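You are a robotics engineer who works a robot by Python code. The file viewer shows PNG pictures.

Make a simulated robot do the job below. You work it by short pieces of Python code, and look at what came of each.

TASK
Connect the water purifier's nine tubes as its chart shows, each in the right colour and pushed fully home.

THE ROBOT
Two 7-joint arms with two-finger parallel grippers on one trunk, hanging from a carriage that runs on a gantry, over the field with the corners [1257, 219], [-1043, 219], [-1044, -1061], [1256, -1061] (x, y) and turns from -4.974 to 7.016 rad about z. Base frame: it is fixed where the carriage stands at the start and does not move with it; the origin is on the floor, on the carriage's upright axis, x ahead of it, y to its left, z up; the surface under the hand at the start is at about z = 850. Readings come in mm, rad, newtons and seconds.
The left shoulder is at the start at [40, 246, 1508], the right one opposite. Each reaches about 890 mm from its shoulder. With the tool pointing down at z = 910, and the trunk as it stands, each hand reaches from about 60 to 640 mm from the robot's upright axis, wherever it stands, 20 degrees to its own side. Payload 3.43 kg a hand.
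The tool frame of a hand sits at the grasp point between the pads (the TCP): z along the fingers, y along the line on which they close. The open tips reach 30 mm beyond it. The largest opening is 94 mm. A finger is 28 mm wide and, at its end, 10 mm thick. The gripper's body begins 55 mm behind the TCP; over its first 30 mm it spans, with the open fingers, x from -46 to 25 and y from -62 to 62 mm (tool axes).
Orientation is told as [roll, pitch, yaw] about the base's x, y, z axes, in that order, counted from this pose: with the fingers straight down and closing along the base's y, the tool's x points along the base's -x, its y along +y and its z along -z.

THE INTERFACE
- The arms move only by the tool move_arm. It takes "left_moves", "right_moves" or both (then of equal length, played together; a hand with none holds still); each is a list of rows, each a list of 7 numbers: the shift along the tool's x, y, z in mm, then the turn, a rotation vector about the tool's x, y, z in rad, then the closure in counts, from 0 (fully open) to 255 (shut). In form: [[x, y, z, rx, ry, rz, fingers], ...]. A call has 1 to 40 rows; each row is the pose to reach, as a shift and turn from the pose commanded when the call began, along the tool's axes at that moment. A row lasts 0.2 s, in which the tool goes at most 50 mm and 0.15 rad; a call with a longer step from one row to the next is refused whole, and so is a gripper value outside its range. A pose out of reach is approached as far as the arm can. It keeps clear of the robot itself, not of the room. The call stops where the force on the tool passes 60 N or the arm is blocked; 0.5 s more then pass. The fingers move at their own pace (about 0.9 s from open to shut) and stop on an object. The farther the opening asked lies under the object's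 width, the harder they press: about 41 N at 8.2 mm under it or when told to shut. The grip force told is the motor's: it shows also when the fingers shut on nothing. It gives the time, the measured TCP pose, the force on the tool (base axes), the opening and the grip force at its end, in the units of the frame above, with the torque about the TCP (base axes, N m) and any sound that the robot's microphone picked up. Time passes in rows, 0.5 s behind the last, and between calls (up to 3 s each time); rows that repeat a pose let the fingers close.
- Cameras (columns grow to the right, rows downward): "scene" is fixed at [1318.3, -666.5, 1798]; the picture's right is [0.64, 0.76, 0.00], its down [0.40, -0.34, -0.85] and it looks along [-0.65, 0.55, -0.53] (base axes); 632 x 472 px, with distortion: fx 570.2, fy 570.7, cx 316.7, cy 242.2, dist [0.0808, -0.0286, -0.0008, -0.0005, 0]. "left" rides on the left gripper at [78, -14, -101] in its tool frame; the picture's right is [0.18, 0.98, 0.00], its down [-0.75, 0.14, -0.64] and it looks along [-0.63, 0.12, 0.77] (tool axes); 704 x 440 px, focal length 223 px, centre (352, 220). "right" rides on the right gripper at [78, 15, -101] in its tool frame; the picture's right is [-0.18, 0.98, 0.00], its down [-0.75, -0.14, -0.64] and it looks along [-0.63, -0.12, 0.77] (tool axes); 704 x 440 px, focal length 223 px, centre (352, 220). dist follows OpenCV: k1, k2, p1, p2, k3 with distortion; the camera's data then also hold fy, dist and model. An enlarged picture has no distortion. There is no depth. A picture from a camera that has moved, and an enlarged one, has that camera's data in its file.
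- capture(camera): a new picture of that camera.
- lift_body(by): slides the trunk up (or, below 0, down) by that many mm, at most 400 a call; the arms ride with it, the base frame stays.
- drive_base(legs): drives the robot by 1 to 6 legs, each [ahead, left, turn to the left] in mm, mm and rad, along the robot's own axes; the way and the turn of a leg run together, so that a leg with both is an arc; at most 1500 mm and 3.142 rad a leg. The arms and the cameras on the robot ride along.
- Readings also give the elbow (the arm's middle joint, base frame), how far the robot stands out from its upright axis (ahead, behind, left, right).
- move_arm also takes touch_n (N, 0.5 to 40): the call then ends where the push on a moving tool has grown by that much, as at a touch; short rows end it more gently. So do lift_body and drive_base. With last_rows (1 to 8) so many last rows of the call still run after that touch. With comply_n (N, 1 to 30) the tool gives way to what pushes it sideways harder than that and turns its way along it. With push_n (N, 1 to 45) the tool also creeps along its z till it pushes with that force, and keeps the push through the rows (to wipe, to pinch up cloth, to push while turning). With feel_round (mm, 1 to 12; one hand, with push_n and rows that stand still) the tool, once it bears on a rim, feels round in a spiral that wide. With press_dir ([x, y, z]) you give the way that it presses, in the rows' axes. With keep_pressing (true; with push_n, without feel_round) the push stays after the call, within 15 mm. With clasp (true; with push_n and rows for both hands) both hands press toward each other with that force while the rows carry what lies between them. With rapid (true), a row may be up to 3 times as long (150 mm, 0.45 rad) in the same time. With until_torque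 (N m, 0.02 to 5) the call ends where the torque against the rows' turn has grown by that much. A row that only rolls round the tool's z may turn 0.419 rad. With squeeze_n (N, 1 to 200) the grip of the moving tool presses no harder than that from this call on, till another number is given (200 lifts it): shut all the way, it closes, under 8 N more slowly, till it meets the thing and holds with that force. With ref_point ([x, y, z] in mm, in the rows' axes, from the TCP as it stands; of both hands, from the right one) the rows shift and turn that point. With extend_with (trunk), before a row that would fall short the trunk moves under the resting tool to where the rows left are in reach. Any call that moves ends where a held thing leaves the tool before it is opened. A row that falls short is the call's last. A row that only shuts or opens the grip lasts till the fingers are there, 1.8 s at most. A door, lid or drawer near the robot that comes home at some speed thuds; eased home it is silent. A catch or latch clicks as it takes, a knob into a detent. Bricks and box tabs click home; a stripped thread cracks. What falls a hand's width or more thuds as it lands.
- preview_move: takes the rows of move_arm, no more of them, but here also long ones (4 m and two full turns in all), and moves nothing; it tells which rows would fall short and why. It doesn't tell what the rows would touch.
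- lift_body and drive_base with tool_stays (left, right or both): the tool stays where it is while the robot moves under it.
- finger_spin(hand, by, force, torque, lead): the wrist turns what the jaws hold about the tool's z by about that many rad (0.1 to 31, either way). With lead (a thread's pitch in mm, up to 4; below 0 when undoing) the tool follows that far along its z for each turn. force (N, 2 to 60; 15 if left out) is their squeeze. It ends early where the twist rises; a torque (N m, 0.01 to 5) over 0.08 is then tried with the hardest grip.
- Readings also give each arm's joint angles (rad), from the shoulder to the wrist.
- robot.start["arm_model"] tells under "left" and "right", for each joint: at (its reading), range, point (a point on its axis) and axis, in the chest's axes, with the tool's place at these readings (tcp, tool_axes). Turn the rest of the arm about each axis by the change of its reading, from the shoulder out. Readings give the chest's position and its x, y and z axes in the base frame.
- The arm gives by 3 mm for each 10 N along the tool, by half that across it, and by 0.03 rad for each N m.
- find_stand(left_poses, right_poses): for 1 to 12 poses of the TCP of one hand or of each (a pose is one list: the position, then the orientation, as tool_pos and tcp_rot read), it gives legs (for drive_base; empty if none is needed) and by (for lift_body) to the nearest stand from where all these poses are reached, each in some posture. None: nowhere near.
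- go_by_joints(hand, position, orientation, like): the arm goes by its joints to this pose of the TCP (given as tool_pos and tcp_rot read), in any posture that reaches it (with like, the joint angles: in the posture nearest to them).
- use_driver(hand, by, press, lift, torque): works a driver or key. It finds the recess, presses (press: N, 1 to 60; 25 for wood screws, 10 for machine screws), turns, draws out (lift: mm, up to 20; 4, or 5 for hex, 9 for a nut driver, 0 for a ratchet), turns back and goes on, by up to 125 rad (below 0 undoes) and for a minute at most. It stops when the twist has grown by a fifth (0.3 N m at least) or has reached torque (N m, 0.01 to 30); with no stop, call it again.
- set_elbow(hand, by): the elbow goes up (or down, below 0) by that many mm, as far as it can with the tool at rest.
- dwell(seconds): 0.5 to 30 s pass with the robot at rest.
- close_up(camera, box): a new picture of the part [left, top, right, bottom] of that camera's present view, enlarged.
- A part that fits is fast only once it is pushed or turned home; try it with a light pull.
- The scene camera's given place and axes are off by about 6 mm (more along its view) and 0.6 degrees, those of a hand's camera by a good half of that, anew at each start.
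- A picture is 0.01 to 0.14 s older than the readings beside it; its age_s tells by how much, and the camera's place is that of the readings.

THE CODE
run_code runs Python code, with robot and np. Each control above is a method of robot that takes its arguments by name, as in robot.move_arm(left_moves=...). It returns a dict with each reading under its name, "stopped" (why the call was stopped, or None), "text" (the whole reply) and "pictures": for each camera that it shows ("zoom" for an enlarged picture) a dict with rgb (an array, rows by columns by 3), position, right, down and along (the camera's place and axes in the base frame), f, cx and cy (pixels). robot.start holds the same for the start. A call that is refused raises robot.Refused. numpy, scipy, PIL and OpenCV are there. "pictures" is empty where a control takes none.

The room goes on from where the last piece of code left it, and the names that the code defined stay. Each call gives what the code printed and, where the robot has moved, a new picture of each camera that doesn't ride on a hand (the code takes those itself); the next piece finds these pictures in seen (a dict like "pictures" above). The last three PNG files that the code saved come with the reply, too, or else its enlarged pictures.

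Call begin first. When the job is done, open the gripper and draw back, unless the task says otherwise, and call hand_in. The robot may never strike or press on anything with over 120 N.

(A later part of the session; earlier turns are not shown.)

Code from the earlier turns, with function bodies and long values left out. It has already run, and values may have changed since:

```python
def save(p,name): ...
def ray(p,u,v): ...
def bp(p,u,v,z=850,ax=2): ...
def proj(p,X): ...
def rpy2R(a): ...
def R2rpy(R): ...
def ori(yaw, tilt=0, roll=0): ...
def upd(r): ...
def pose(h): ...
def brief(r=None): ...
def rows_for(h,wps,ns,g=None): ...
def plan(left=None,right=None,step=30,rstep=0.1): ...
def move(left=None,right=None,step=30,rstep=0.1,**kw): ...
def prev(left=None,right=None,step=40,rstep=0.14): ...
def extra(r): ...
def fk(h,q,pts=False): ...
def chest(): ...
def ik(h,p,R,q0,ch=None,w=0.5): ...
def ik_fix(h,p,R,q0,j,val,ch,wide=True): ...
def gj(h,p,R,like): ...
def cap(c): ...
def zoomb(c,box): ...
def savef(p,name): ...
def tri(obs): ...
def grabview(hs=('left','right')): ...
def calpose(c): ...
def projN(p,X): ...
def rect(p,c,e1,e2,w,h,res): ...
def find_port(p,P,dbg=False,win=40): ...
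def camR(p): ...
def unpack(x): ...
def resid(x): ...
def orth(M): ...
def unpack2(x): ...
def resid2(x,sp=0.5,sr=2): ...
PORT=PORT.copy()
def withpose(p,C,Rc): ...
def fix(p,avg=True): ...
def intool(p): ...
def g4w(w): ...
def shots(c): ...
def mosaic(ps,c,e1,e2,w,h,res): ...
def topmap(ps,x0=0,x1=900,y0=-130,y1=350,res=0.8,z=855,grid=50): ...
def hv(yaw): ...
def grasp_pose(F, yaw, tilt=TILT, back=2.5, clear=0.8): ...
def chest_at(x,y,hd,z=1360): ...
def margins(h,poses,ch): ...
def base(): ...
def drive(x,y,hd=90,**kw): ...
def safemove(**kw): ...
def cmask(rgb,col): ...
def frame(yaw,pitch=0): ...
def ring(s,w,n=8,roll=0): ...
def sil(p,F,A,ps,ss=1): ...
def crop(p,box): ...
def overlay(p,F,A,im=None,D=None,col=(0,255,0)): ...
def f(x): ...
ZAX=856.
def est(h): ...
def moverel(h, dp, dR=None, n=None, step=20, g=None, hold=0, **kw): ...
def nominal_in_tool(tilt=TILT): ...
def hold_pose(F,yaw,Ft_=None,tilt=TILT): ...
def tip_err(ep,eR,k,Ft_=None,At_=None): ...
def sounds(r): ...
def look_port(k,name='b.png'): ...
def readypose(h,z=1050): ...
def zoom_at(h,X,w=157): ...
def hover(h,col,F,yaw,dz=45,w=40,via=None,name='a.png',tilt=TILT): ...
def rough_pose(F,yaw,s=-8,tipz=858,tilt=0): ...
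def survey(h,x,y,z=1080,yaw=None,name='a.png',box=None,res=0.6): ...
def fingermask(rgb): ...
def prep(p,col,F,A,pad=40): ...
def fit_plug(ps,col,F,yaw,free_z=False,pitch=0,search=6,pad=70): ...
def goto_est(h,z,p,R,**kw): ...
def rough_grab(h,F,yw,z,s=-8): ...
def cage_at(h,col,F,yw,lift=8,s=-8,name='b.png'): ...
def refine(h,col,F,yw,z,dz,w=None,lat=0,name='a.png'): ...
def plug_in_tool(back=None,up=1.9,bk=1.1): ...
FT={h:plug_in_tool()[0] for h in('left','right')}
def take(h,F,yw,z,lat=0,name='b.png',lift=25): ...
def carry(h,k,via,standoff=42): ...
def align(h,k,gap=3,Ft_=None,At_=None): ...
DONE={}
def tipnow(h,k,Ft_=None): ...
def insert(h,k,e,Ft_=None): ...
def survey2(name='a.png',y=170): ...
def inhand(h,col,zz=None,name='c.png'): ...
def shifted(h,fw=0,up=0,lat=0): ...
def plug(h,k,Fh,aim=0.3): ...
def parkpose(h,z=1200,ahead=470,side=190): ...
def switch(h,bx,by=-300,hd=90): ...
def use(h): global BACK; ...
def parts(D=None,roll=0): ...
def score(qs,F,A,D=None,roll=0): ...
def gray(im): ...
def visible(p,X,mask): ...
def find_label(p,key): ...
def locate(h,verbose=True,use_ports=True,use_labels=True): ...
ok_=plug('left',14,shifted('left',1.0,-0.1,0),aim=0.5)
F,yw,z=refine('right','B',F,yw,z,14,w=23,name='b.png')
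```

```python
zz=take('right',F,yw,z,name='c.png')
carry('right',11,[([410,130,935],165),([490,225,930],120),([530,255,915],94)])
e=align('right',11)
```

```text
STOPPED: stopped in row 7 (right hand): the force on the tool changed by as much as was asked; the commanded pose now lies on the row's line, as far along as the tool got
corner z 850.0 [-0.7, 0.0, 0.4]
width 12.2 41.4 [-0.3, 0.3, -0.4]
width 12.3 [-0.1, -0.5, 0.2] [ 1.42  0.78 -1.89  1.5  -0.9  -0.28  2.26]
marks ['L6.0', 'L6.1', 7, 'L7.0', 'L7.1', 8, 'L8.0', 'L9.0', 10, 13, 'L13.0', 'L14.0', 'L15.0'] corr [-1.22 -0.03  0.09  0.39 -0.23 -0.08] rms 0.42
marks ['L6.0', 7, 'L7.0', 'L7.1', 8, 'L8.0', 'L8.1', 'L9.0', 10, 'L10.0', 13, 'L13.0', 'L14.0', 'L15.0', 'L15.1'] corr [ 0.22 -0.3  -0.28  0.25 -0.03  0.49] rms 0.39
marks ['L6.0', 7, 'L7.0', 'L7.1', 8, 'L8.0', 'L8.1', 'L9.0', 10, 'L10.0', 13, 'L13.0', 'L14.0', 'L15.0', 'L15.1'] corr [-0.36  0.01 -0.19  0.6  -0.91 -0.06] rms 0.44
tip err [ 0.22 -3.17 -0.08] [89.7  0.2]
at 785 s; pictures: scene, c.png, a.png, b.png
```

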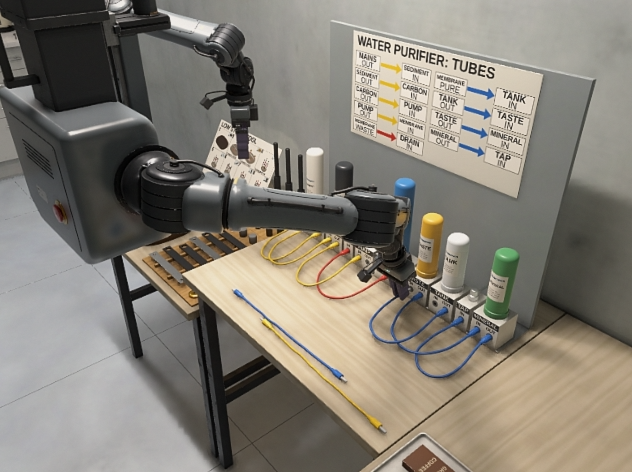

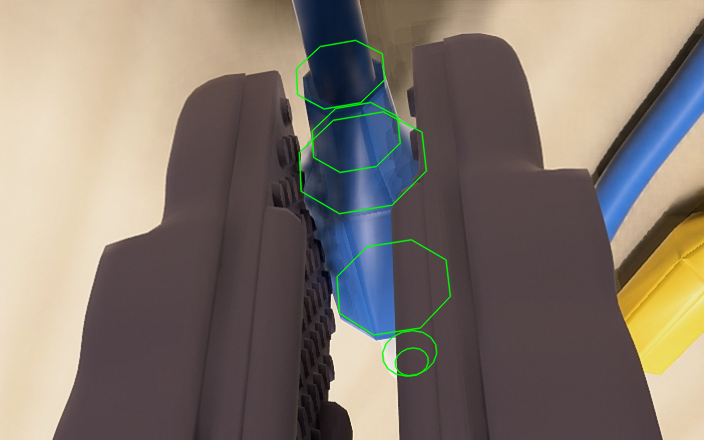

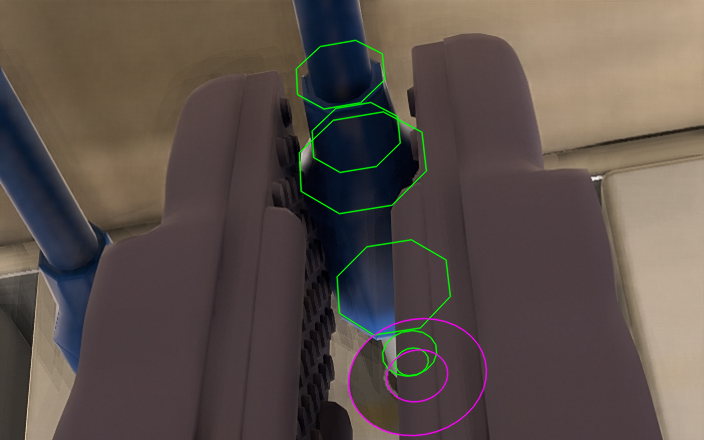

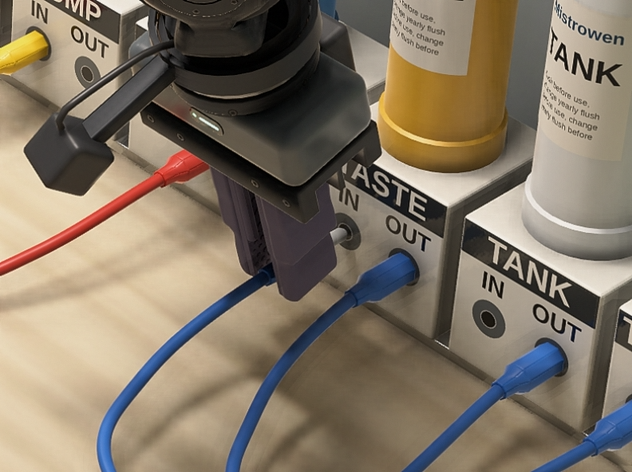

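```python
ok_=plug('right',11,shifted('right',0.9,0,0)); print(ok_)
if ok_:
    safemove(right=readypose('right',1050)); drive(130,-345)
    F,yw,z=hover('right','B',[206,-33,ZAX],181,w=30)
    F,yw,z=refine('right','B',F,yw,z,14,w=23,name='b.png'); brief()
    print(prev(right=[hold_pose([290,110,940],160,FT['right']),hold_pose([430,220,935],120,FT['right']),hold_pose(PORT[10]+[0,15,0],90,FT['right'])]))
```

```text
start 0.3 [ 0.22 -2.27 -0.38]
3.0 [0.2 2.  0.5] [1.1, -1.8, -1.4] []
6.0 [-0.1  4.5 -0.6] [1.9, -3.0, -1.2] []
10.0 [1.1 7.8 0.2] [1.1, -2.5, -2.5] []
14.0 [0.5 9.8 0.5] [-0.4, -7.2, -0.5] []
17.0 [ 0.1 11.6 -0.7] [0.4, -10.5, 1.8] []
20.0 [-0.3 15.6  1.2] [1.7, -8.9, 1.1] ['heard: snap']
23.0 [-0.1 15.8 -0.6] [0.6, -14.8, 4.3] []
25.0 [ 0.4 16.2 -0.1] [0.5, -16.8, 5.3] []
27.0 [-0.3 15.8 -0.7] [1.0, -19.9, 6.9] []
home [-0.15 16.39 -0.8 ] ['heard: snap']
pull [1.5, 5.3, -8.4] [-0.14 16.3  -0.47]
reseat [0.4, -1.1, -5.6]
True
plug [208.  -35.6 856. ] 180.9 q 0.9
plug [206.2 -34.8 856. ] 180.8 q 0.9 togo along/lat/z [  0.   -0.4 -13.4]
left [ -71.7  120.9 1199.8] [-0.3 -0.1 56.1] F [0.2, 0.5, 0.5] w 93.9 g 0.2 q [ 2.26  0.58 -2.1   1.88 -1.28  0.5   2.18]
right [232.6 -34.8 896.9] [  -0.2  -17.8 -179. ] F [0.2, -0.4, 0.7] w 23.0 g 0.0 q [ 1.38  0.74 -2.06  2.15 -0.78 -0.35  1.22]
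every row is in reach
at 811 s; pictures: scene, a.png, b.png
```

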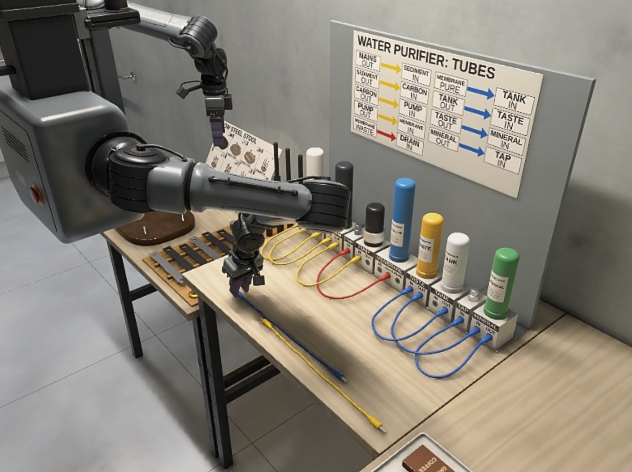

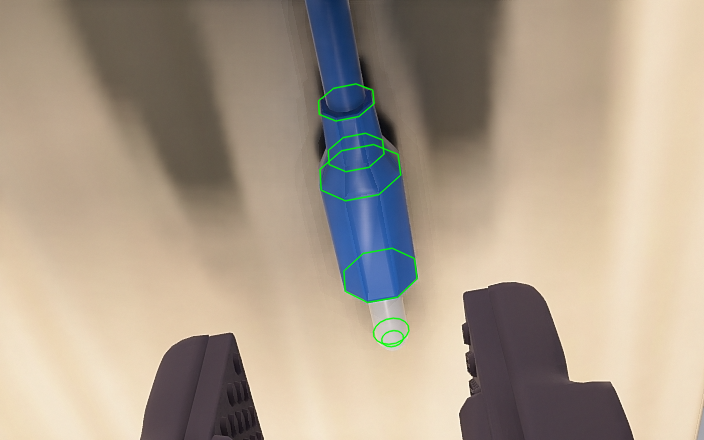

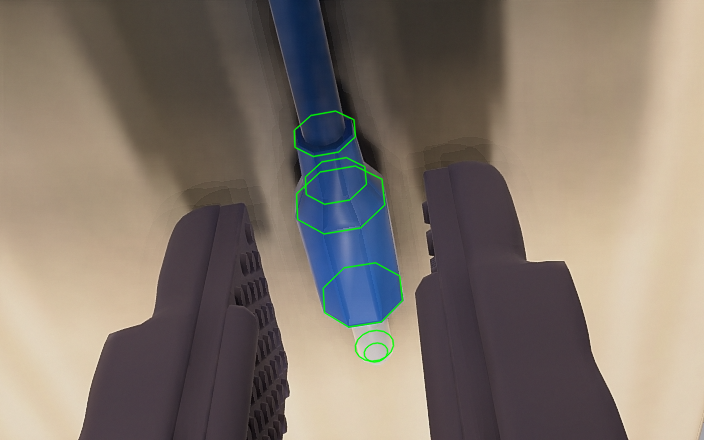

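```python
moverel('right',[0,0,60])
switch('left',850,-345); use('left')
F,yw,z=hover('left','B',[632,-27,ZAX],1,w=30)
F,yw,z=refine('left','B',F,yw,z,14,w=22,lat=1,name='b.png'); brief()
```

```text
[525.0, 94.0, 547.0, 440.0]
plug [631.7 -26.1 856. ] 1.5 q 0.84
plug [631.  -26.4 856. ] 1.5 q 0.81 togo along/lat/z [  0.2  -0.6 -14.2]
left [604.1 -27.6 897.3] [  0.  -18.    1.4] F [1.3, 0.2, 0.1] w 21.5 g 0.0 q [ 1.44  1.08 -2.12  2.14 -0.76 -0.2   0.88]
right [1019.6  139.3 1196.8] [  0.5   0.  127.2] F [0.1, 0.8, -0.3] w 93.7 g 0.0 q [ 2.49  0.41 -2.48  1.92 -0.87  0.64  2.3 ]
at 825 s; pictures: scene, a.png, b.png
```

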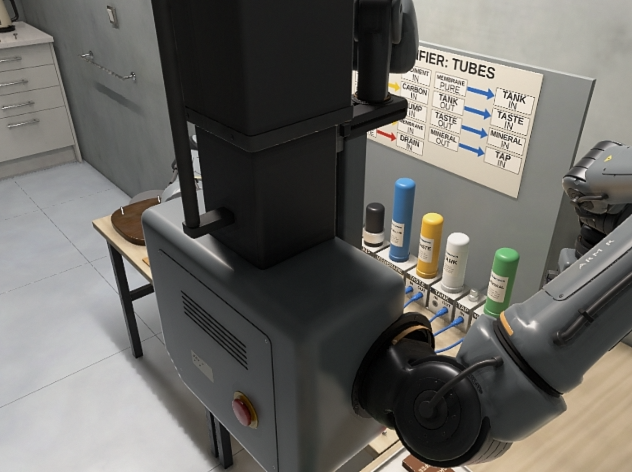

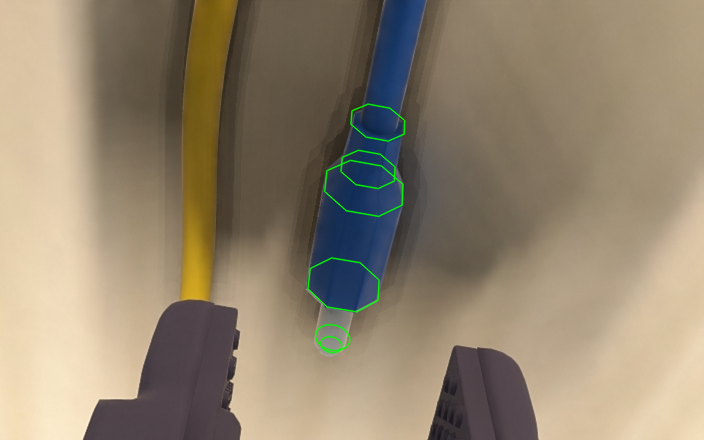

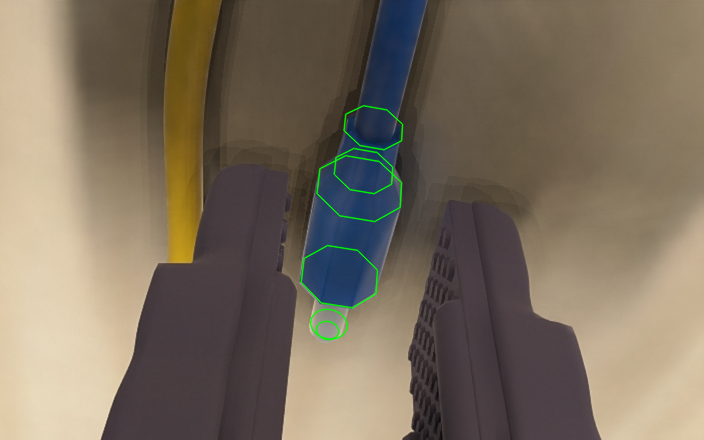

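```python
zz=take('left',F,yw,z,lat=1.5,name='c.png')
carry('left',13,[([640,110,940],35),([620,220,935],72),([613,255,915],88)])
e=align('left',13); save(cap('left'),'b.png')
```

```text
STOPPED: stopped in row 9 (left hand): the force on the tool changed by as much as was asked; the commanded pose now lies on the row's line, as far along as the tool got
corner z 850.3 [-0.2, -0.9, 0.3]
width 12.1 40.9 [-0.7, -0.5, 0.4]
width 12.0 [0.2, 0.3, -0.4] [ 1.4   0.59 -1.84  1.43 -0.97 -0.31  2.34]
marks [8, 'L8.0', 'L8.1', 'L9.1', 10, 'L10.0', 'L11.0', 'L15.0', 'L16.0', 'L16.1'] corr [ 0.27  0.26  0.74  0.34 -0.24  0.92] rms 0.27
marks ['L8.0', 'L8.1', 'L9.0', 'L9.1', 10, 'L10.0', 'L11.0', 'L15.0', 'L16.0', 'L16.1'] corr [-0.08 -0.12  0.7   0.2   0.17  0.81] rms 0.24
marks ['L8.0', 'L8.1', 'L9.0', 'L9.1', 10, 'L10.0', 'L10.1', 'L11.0', 'L15.0', 'L16.0', 'L16.1'] corr [ 0.15 -1.22 -0.4  -0.05  1.26 -0.22] rms 0.25
tip err [-0.04 -2.84 -1.08] [90.1  0.1]
at 838 s; pictures: scene, c.png, a.png, b.png
```

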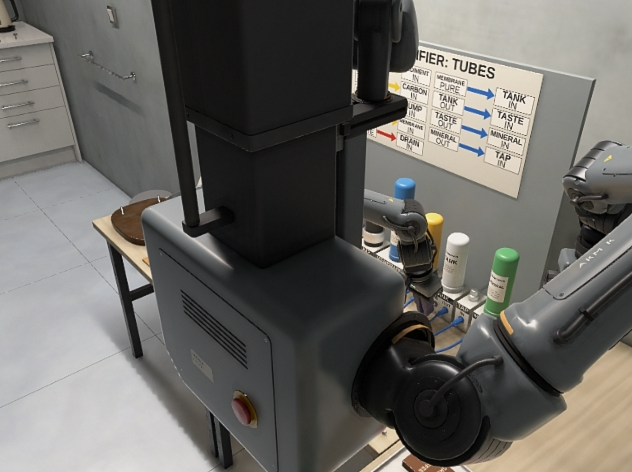

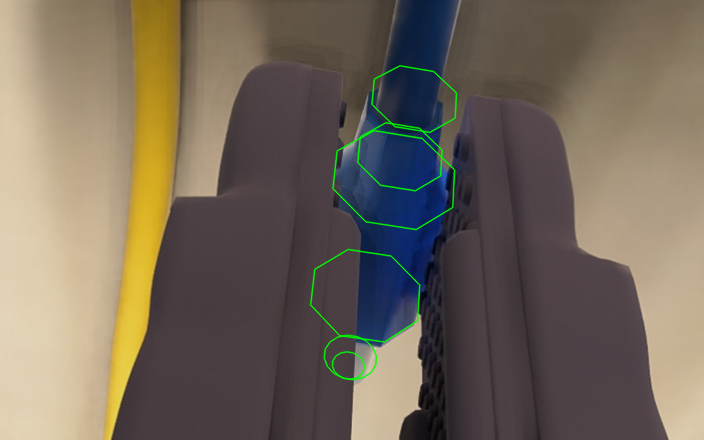

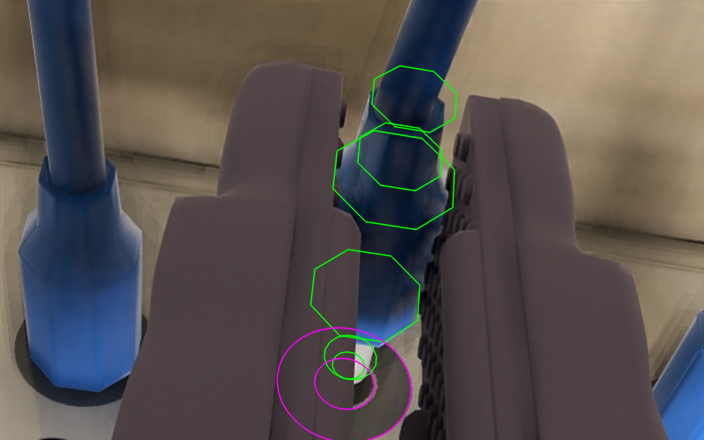

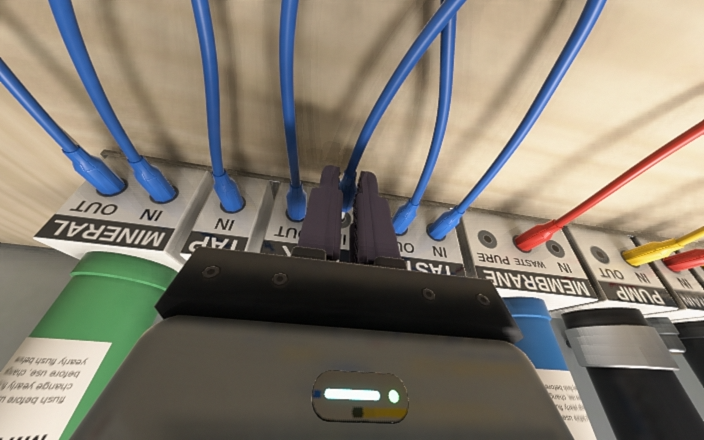

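```python
ok_=plug('left',13,shifted('left',1.2,0,-0.1),aim=0.4); print(ok_)
if ok_: ps=survey('left',500,60,1170,box=(100,880,-120,340),res=0.7)
```

```text
start 0.4 [ 0.31 -1.41  0.39]
3.0 [0.1 2.2 0. ] [-0.9, -1.9, -0.2] []
6.0 [-0.2  3.5 -0.1] [-2.1, -2.2, 0.1] []
10.0 [-0.2  8.9 -0.3] [-0.7, -3.8, 1.6] []
14.0 [-0.  10.5 -0.4] [-0.6, -6.7, 2.9] []
17.0 [-0.3 11.3 -0.3] [-0.7, -10.9, 5.1] []
20.0 [-1.3 14.5 -0.7] [-1.2, -10.5, 4.4] ['heard: snap']
23.0 [-0.5 14.9 -0.8] [-1.0, -15.5, 6.8] []
25.0 [-0.7 15.1 -0.5] [-1.2, -19.3, 9.7] []
home [-0.44 15.36 -0.23] ['heard: snap']
pull [-1.1, 5.1, -5.3] [-0.42 15.28 -0.08]
reseat [-1.8, -0.8, -2.0]
True
at 860 s; pictures: scene, a.png
```

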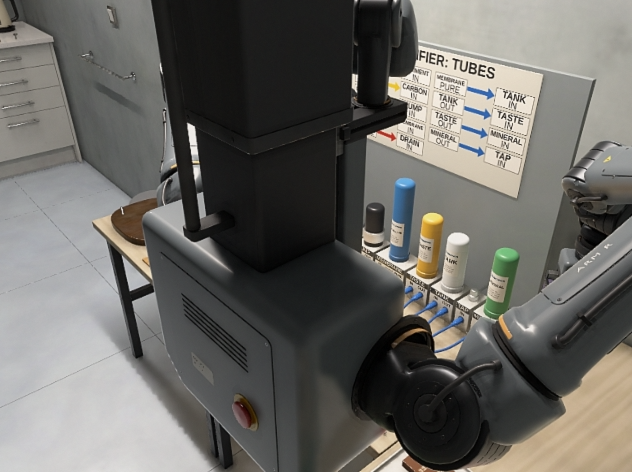

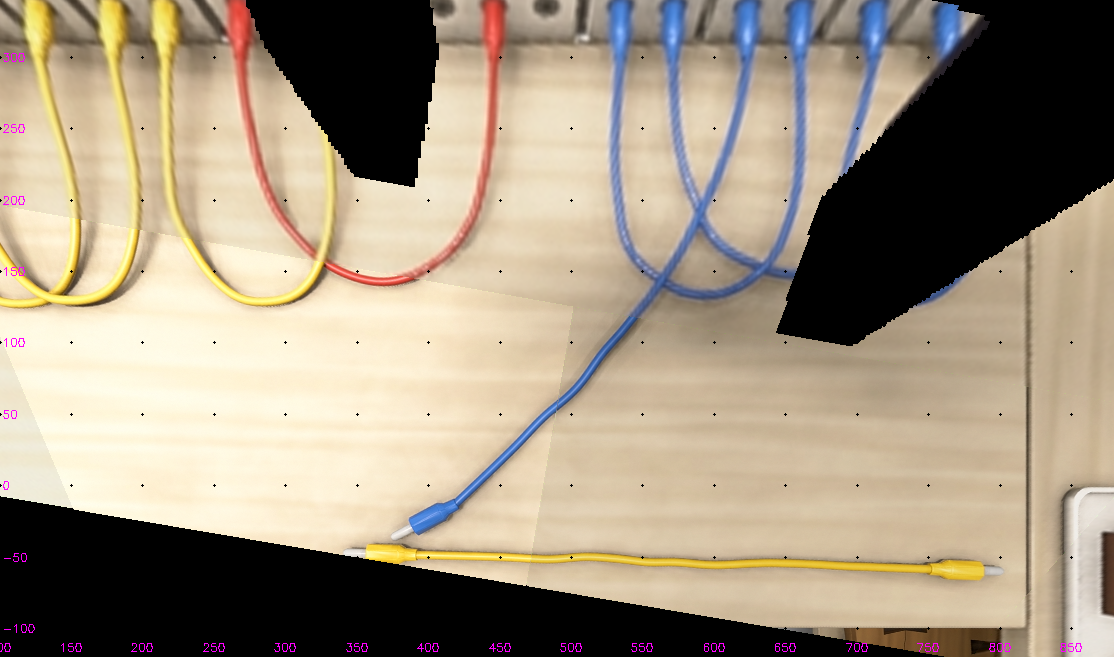

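```python
switch('right',220,-350); use('right')
F,yw,z=hover('right','B',[389,-30,ZAX],208,w=30)
F,yw,z=refine('right','B',F,yw,z,14,w=22,lat=-1,name='b.png'); brief()
```

```text
plug [391.6 -29.3 856. ] 208.1 q 0.89
plug [391.4 -28.5 856. ] 207.9 q 0.85 togo along/lat/z [ -0.8   1.5 -13.1]
left [  46.6  126.  1200.6] [ 0.3 -0.2 54.3] F [0.7, -0.8, -0.9] w 94.2 g 0.0 q [ 2.28  0.57 -2.12  1.88 -1.26  0.51  2.19]
right [414.2 -14.3 896.2] [-1.000e-01 -1.800e+01 -1.519e+02] F [0.6, -0.7, 0.2] w 22.0 g 0.0 q [ 1.5   0.83 -2.14  2.03 -0.84 -0.04  0.59]
at 873 s; pictures: scene, a.png, b.png
```

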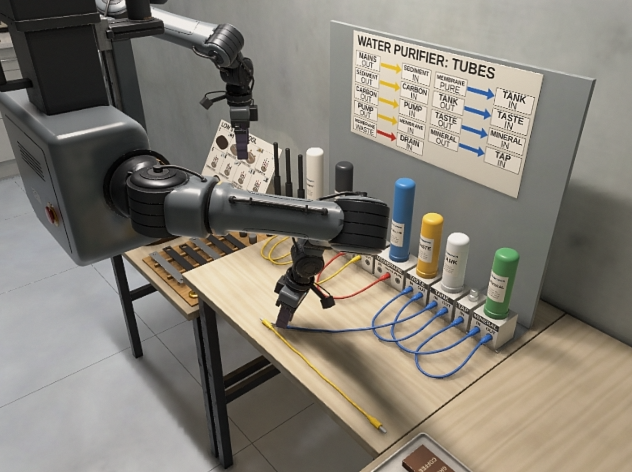

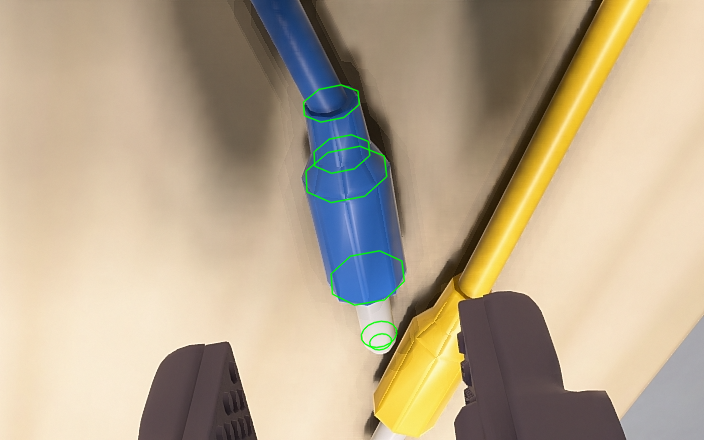

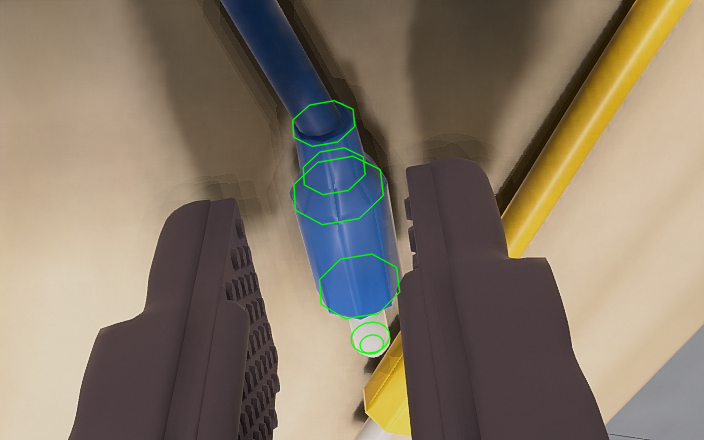

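```python
zz=take('right',F,yw,z,lat=-1,name='c.png')
carry('right',10,[([370,100,935],170),([440,220,930],120),([482,255,915],94)])
e=align('right',10)
```

```text
STOPPED: stopped in row 8 (right hand): the force on the tool changed by as much as was asked; the commanded pose now lies on the row's line, as far along as the tool got
corner z 849.9 [0.0, 0.6, 0.5]
width 12.5 40.4 [-0.5, 0.1, 0.5]
width 12.5 [-1.0, 0.0, 1.0] [ 1.41  0.66 -1.83  1.43 -0.96 -0.28  2.28]
marks ['L5.0', 'L6.0', 'L6.1', 7, 'L7.0', 8, 'L8.0', 'L12.0', 'L14.0'] corr [-0.01  0.2  -0.03  0.12 -0.62  0.09] rms 0.33
marks ['L5.0', 'L6.0', 'L6.1', 7, 'L7.0', 'L7.1', 8, 'L8.0', 'L12.0', 'L13.0', 'L14.0', 'L14.1'] corr [-0.14 -0.2   0.09  0.23 -1.43 -0.45] rms 0.34
marks ['L5.0', 'L6.0', 'L6.1', 7, 'L7.0', 'L7.1', 8, 'L8.0', 'L12.0', 'L13.0', 'L14.0', 'L14.1'] corr [-0.16 -0.03  0.01  0.32 -1.22  0.56] rms 0.35
tip err [-0.34 -2.78 -0.05] [90.  -0.2]
at 886 s; pictures: scene, c.png, a.png, b.png
```

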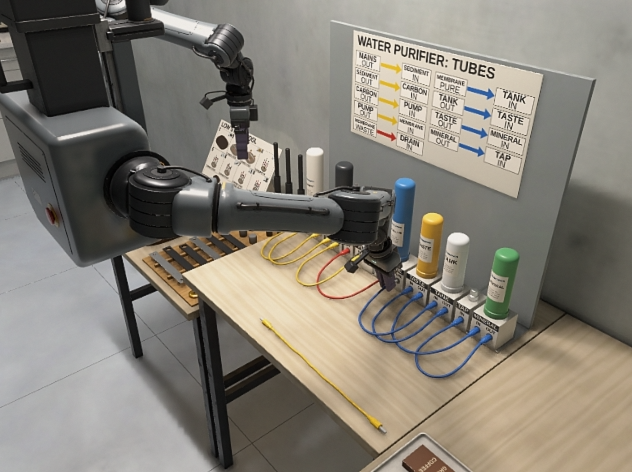

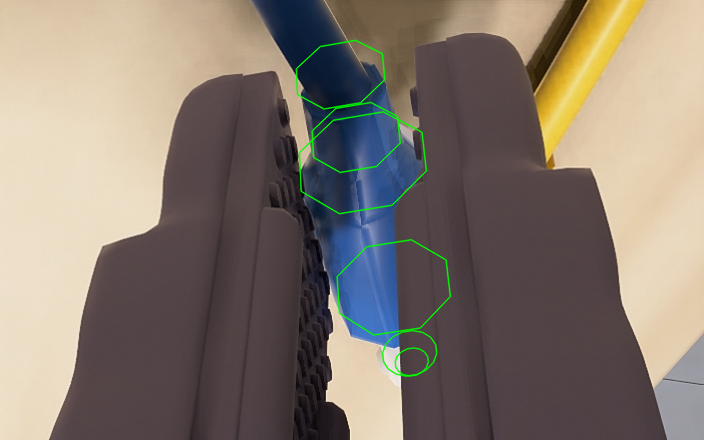

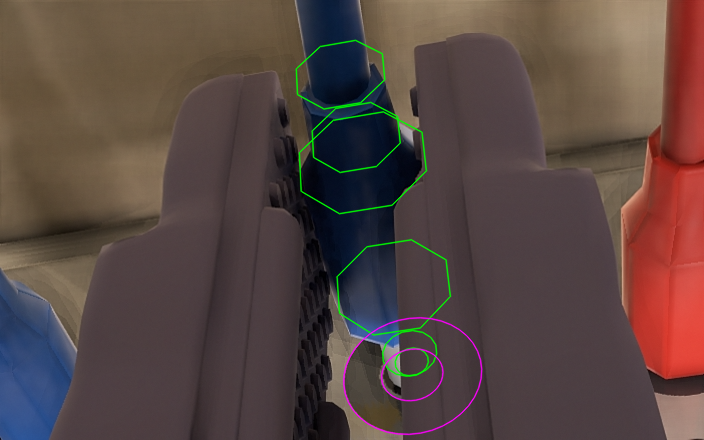

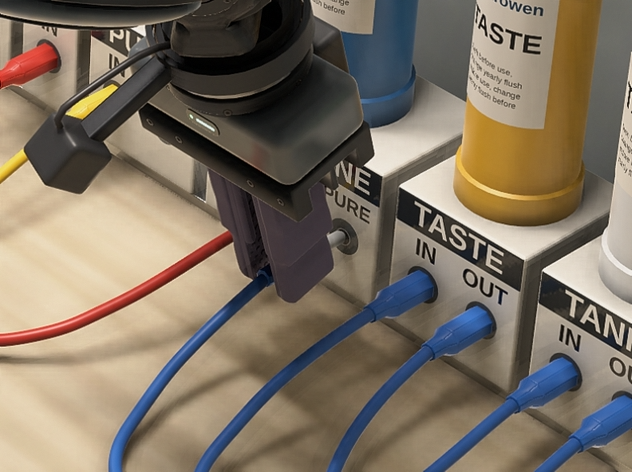

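```python
ok_=plug('right',10,shifted('right',1.5,0.4,-0.2)); print(ok_)
if ok_:
    safemove(right=readypose('right',1050)); drive(150,-350)
    F,yw,z=hover('right','Y',[358,-47,ZAX],178,w=30)
    F,yw,z=refine('right','Y',F,yw,z,14,w=23,name='b.png'); brief()
```

```text
start 0.3 [-0.14 -1.28  0.05]
3.0 [-0.1  2.8 -0.4] [-0.5, -0.6, 0.1] []
6.0 [0.7 4.1 0.8] [-1.4, -2.0, -1.7] []
10.0 [ 0.4  9.  -0.3] [-0.8, -3.5, -1.2] []
14.0 [ 0.3 10.2 -0.1] [-0.1, -6.4, -0.1] []
17.0 [-0.  11.5 -0.9] [-0.5, -9.3, 1.7] []
20.0 [-0.1 14.6 -0.6] [-1.2, -9.3, 0.8] []
23.0 [ 0.1 15.5 -0.7] [-1.3, -11.2, 2.5] ['heard: snap']
25.0 [ 0.2 16.4 -0.8] [-0.6, -15.0, 5.4] []
27.0 [-0.2 15.8 -1. ] [-0.5, -21.0, 7.4] []
home [ 0.12 16.55 -1.18] ['heard: snap']
pull [0.3, 3.2, -4.4] [ 0.09 16.42 -0.57]
reseat [-0.7, -3.9, -0.3]
True
plug [360.2 -48.2 856. ] 178.2 q 0.88
plug [359.1 -47.8 856. ] 178.1 q 0.89 togo along/lat/z [  1.1  -0.5 -15. ]
left [ -32.8  125.5 1200. ] [ 0.3 -0.2 54.3] F [0.1, 0.7, 0.2] w 94.2 g 0.1 q [ 2.27  0.57 -2.12  1.88 -1.26  0.5   2.2 ]
right [387.2 -49.1 898.3] [ -0.2 -18.  178.2] F [0.1, -0.8, 0.2] w 22.6 g 0.0 q [ 1.38  1.14 -2.08  2.18 -0.76 -0.25  0.86]
at 912 s; pictures: scene, a.png, b.png
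```

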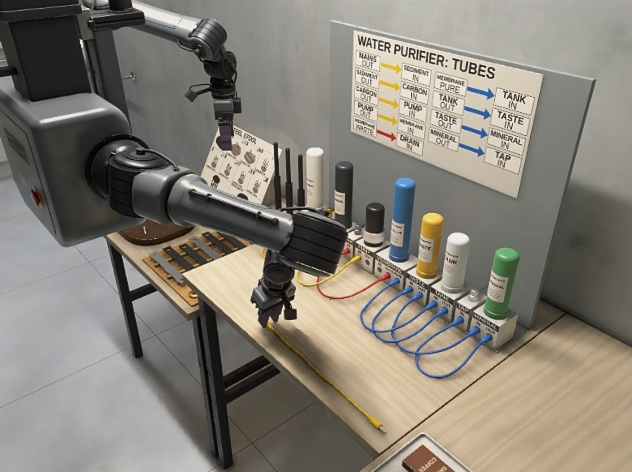

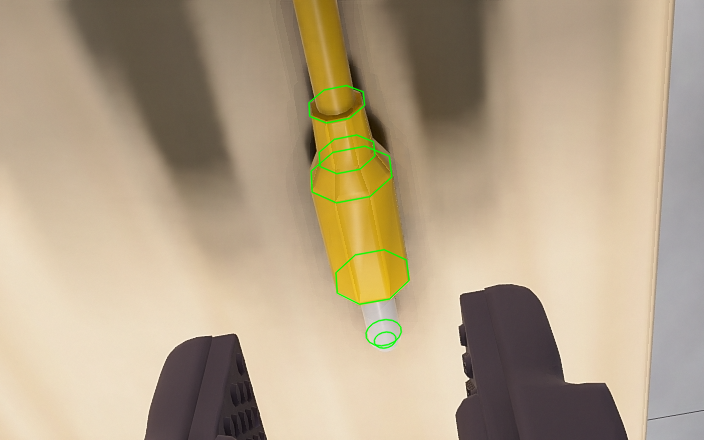

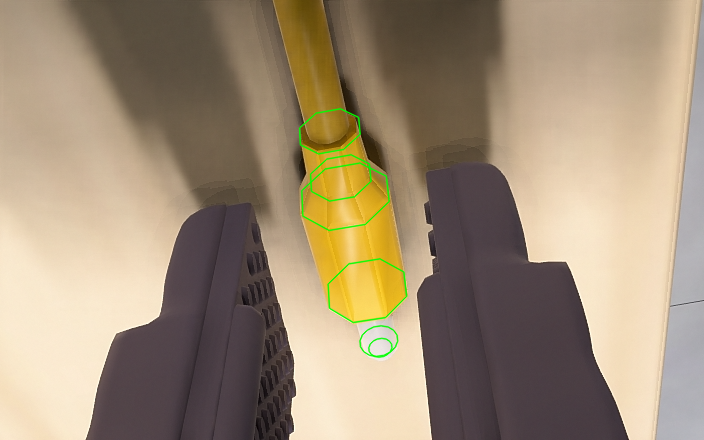

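```python
zz=take('right',F,yw,z,name='c.png')
carry('right',7,[([370,100,935],150),([370,220,935],115),([367,255,915],94)])
e=align('right',7)
```

```text
STOPPED: stopped in row 10 (right hand): the force on the tool changed by as much as was asked; the commanded pose now lies on the row's line, as far along as the tool got
corner z 850.6 [-0.1, -0.1, 0.8]
width 12.0 42.0 [-0.2, 0.1, 0.8]
width 12.0 [0.4, 0.6, 0.5] [ 1.38  0.59 -1.8   1.4  -0.98 -0.32  2.32]
marks ['L3.0', 'L3.1', 'L4.0', 'L4.1', 'L9.0', 'L10.0', 'L11.1', 'L12.1'] corr [ 1.16  0.67 -1.   -0.17 -0.18 -1.38] rms 0.26
marks ['L3.0', 'L3.1', 'L4.0', 'L4.1', 'L9.0', 'L10.0', 'L11.0', 'L11.1', 'L12.1'] corr [-0.05  0.37 -0.73 -0.15 -0.36 -0.13] rms 0.24
marks ['L3.0', 'L3.1', 'L4.0', 'L4.1', 'L9.0', 'L10.0', 'L11.0', 'L11.1', 'L12.1'] corr [-1.33  1.31 -0.76 -0.07  0.1   0.02] rms 0.19
tip err [ 0.72 -3.03  0.52] [89.6 -0.1]
at 925 s; pictures: scene, c.png, a.png, b.png
```

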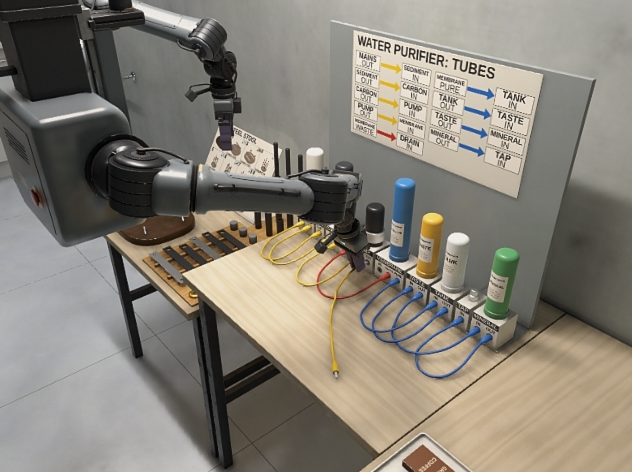

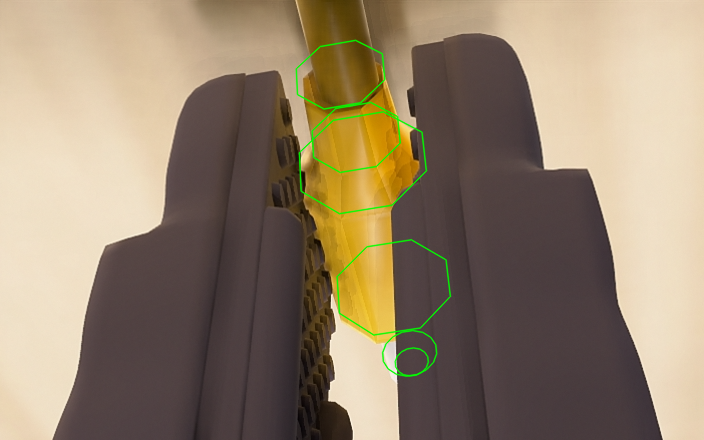

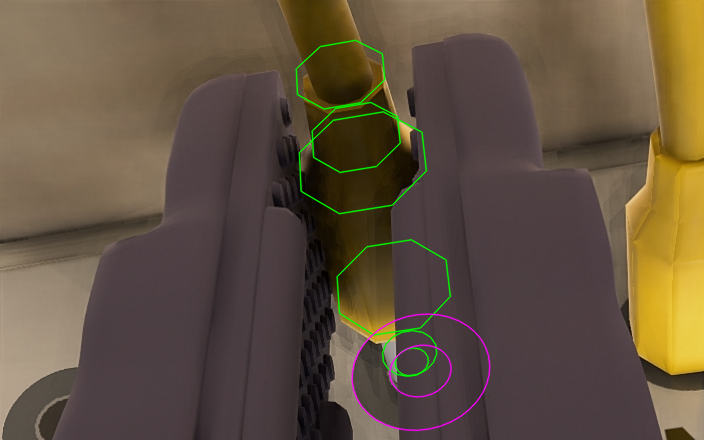

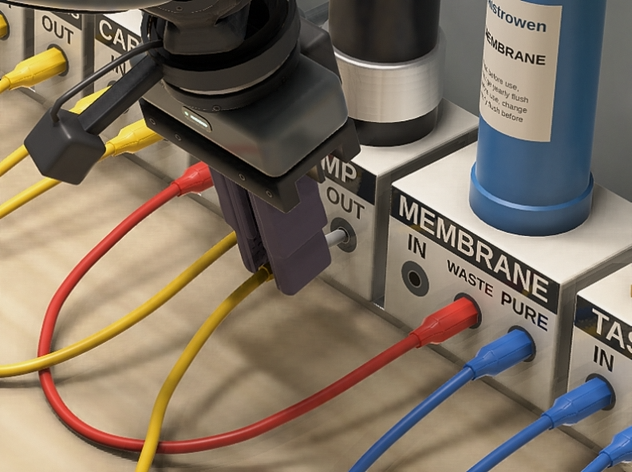

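```python
ok_=plug('right',7,shifted('right',1.4,0.1,0)); print(ok_)
if ok_: ps=survey('right',500,50,1170,box=(100,880,-120,340),res=0.7)
```

```text
start 0.3 [-0.19 -1.01  0.18]
3.0 [-0.5  1.7 -0.2] [0.9, 0.6, 0.5] []
6.0 [ 0.4  3.7 -0.7] [-0.8, -1.5, -1.9] []
10.0 [0.2 8.  0.2] [-0.1, -3.8, -2.5] []
14.0 [-0.1 10.8 -1.7] [-0.2, -5.4, -1.5] []
17.0 [-0.2 11.8 -0.7] [-1.3, -10.2, 1.6] []
20.0 [-0.1 14.1  0.4] [-0.8, -8.8, 0.8] []
23.0 [ 0.4 16.3  0.1] [-0.4, -11.7, 2.8] ['heard: snap']
25.0 [ 0.3 16.1 -0.2] [-0.1, -15.3, 5.6] []
27.0 [ 0.5 16.1  0.2] [-1.0, -19.8, 5.5] []
home [-0.06 16.46 -0.84] ['heard: snap']
pull [-1.8, 4.5, -5.1] [-0.03 16.39 -0.63]
reseat [-1.5, -1.2, -2.3]
True
at 948 s; pictures: scene, a.png
```

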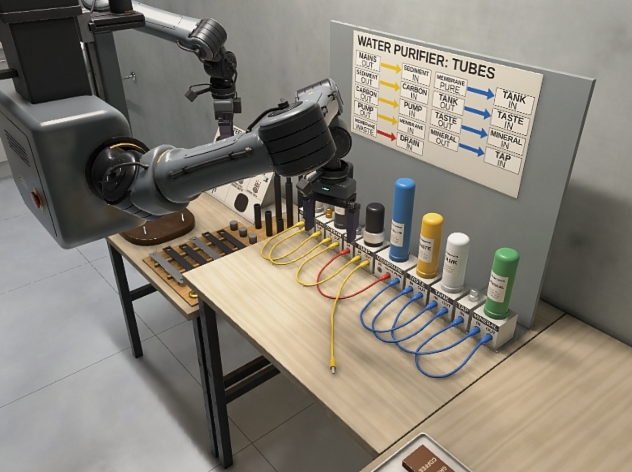

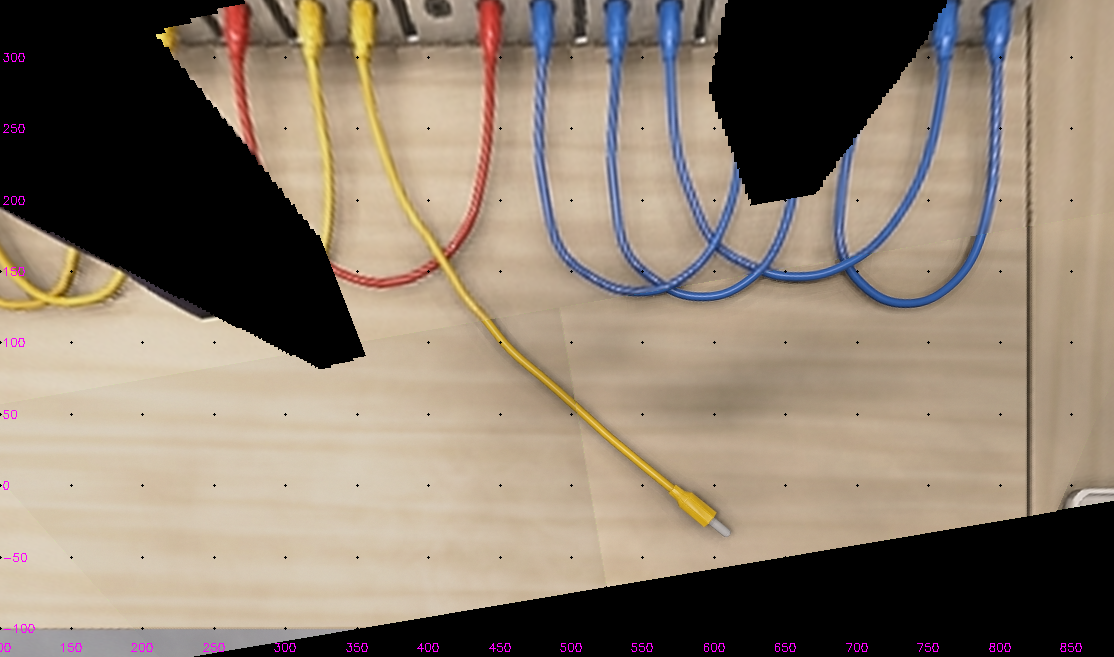

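```python
switch('left',730,-345); use('left')
F,yw,z=hover('left','Y',[598,-24,ZAX],-42,w=30)
F,yw,z=refine('left','Y',F,yw,z,14,w=23,name='b.png'); brief()
```

```text
plug [598.5 -22.7 856. ] -39.6 q 0.93
plug [598.7 -22.9 856. ] -39.4 q 0.92 togo along/lat/z [  1.1   1.2 -14.6]
left [575.9  -6.9 896.8] [  0.  -18.1 -39.5] F [-0.4, -1.3, 0.2] w 23.2 g 0.1 q [ 1.56  0.72 -2.21  2.   -0.82  0.02  0.49]
right [ 930.2  131.7 1199.2] [1.000e-01 1.000e-01 1.247e+02] F [0.5, 0.5, -0.1] w 94.1 g 0.0 q [ 2.27  0.57 -2.12  1.87 -1.27  0.51  2.18]
at 959 s; pictures: scene, a.png, b.png
```

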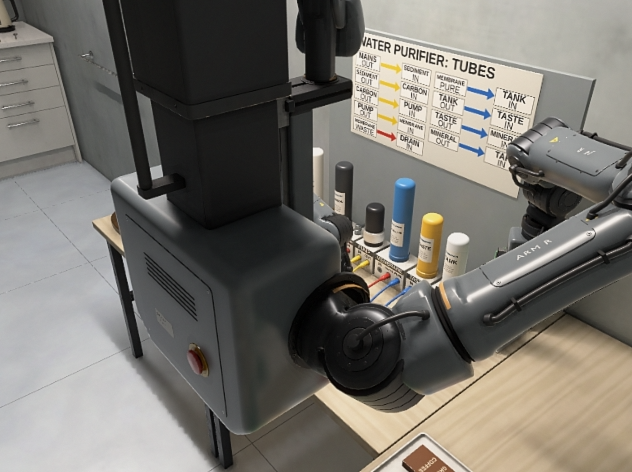

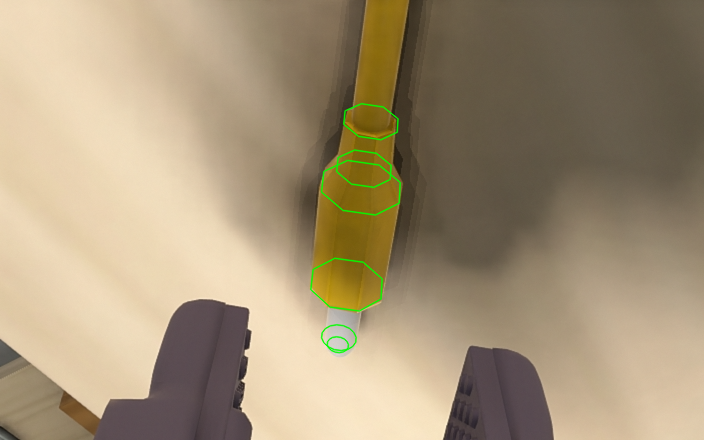

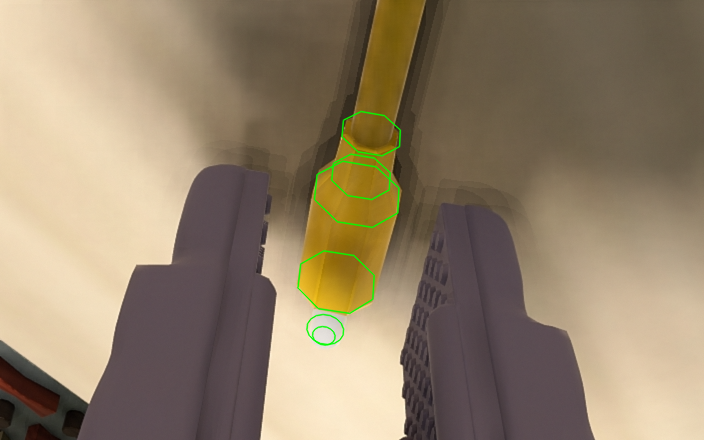

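```python
zz=take('left',F,yw,z,name='c.png')
carry('left',8,[([570,100,945],10),([470,215,940],58),([416,255,918],86)])
e=align('left',8); save(cap('left'),'b.png')
```

```text
STOPPED: stopped in row 8 (left hand): the force on the tool changed by as much as was asked; the commanded pose now lies on the row's line, as far along as the tool got
corner z 850.6 [-0.3, 0.1, -0.1]
width 12.2 41.2 [-0.2, -0.5, -0.5]
width 12.2 [0.7, -1.0, -0.8] [ 1.42  0.83 -1.86  1.48 -0.91 -0.26  2.18]
marks ['L4.0', 'L4.1', 'L5.0', 'L6.0', 'L10.0', 'L11.0', 'L11.1', 'L12.0', 'L12.1', 'L13.0', 'L13.1'] corr [-0.29  0.07  0.44  0.22  0.59  0.1 ] rms 0.23
marks ['L4.0', 'L4.1', 'L5.0', 'L6.0', 'L10.0', 'L11.0', 'L11.1', 'L12.0', 'L12.1', 'L13.0', 'L13.1'] corr [ 0.09 -0.05 -0.04  0.13 -0.19 -0.31] rms 0.29
marks ['L4.0', 'L4.1', 'L5.0', 'L5.1', 'L6.0', 'L10.0', 'L11.0', 'L11.1', 'L12.0', 'L12.1', 'L13.0'] corr [ 0.61  0.86 -0.19  0.12  0.09 -0.03] rms 0.31
tip err [ 0.44 -2.51  0.25] [89.9 -0. ]
at 973 s; pictures: scene, c.png, a.png, b.png
```

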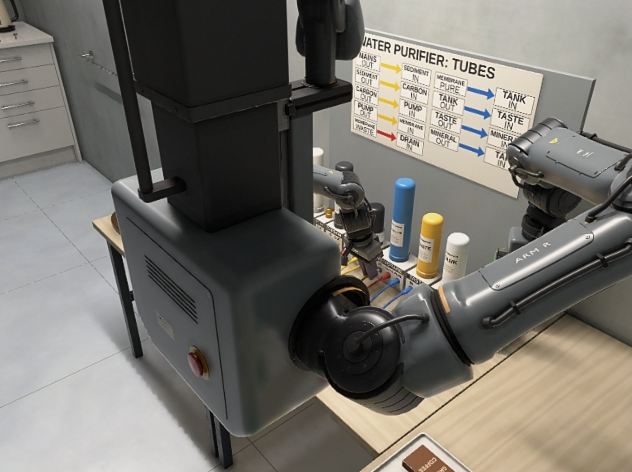

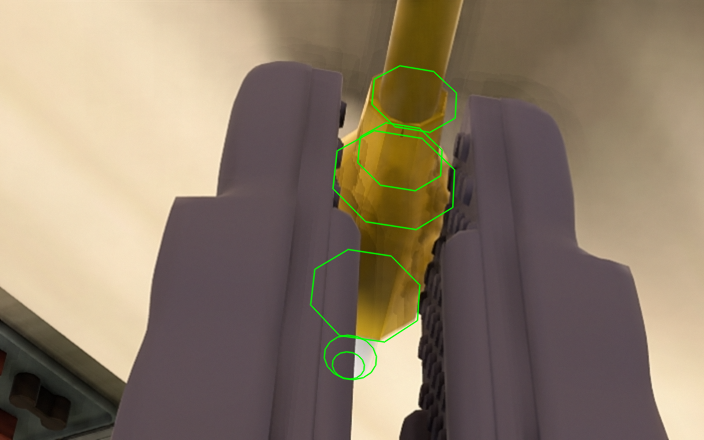

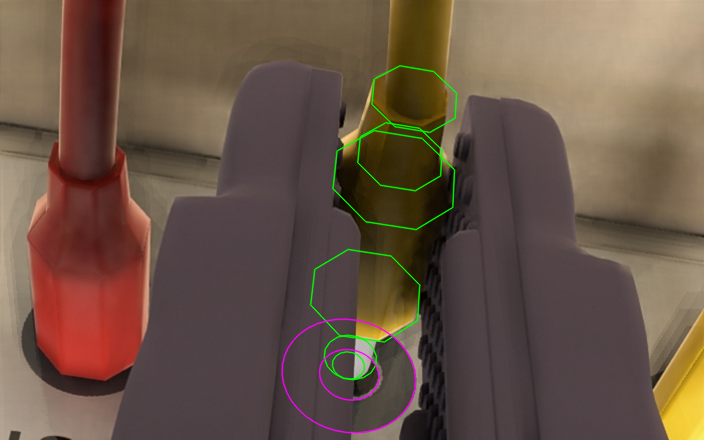

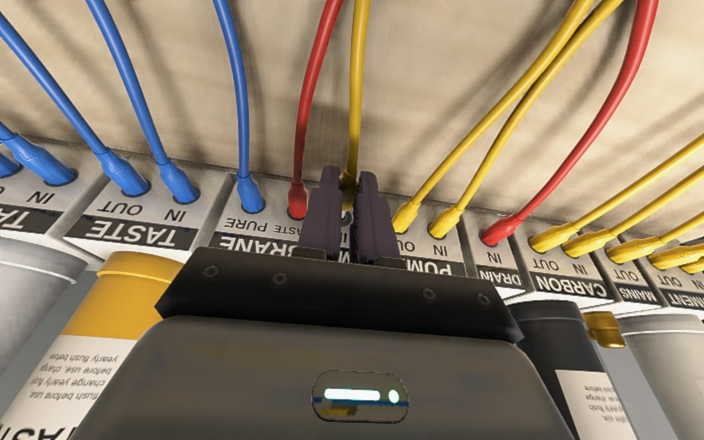

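```python
ok_=plug('left',8,shifted('left',0,0,0),aim=0.4); print(ok_)
if ok_:
    switch('left',440,-320); ps=survey2(y=220); print(sorted(DONE))
```

```text
start 0.4 [ 0.36 -3.   -0.1 ]
3.0 [-0.2  2.5 -0.9] [-0.2, -0.1, 1.1] []
6.0 [-1.2  4.9 -0.5] [-0.8, -3.7, 1.9] []
10.0 [ 0.2  8.6 -0.3] [0.0, -2.6, 1.2] []
14.0 [-0.7 10.5 -0.7] [0.5, -7.7, 3.7] []
17.0 [-0.4 11.3 -0.1] [-1.1, -11.1, 4.7] []
20.0 [-0.  15.2 -0.9] [-2.0, -9.3, 3.7] ['heard: snap']
23.0 [-0.  16.3 -0.5] [-0.5, -15.4, 7.1] []
25.0 [-0.6 15.8 -0.2] [0.9, -16.8, 4.8] []
27.0 [-0.3 16.3 -0.7] [-0.8, -20.4, 7.5] []
home [-0.33 16.09 -0.61] ['heard: snap']
pull [-2.0, 4.5, -4.7] [-0.38 15.96 -0.4 ]
reseat [-1.2, -1.8, 0.5]
True
[1, 2, 3, 4, 5, 6, 7, 8, 9, 10, 11, 12, 13, 14, 15, 16, 17]
at 999 s; pictures: scene, a.png
```

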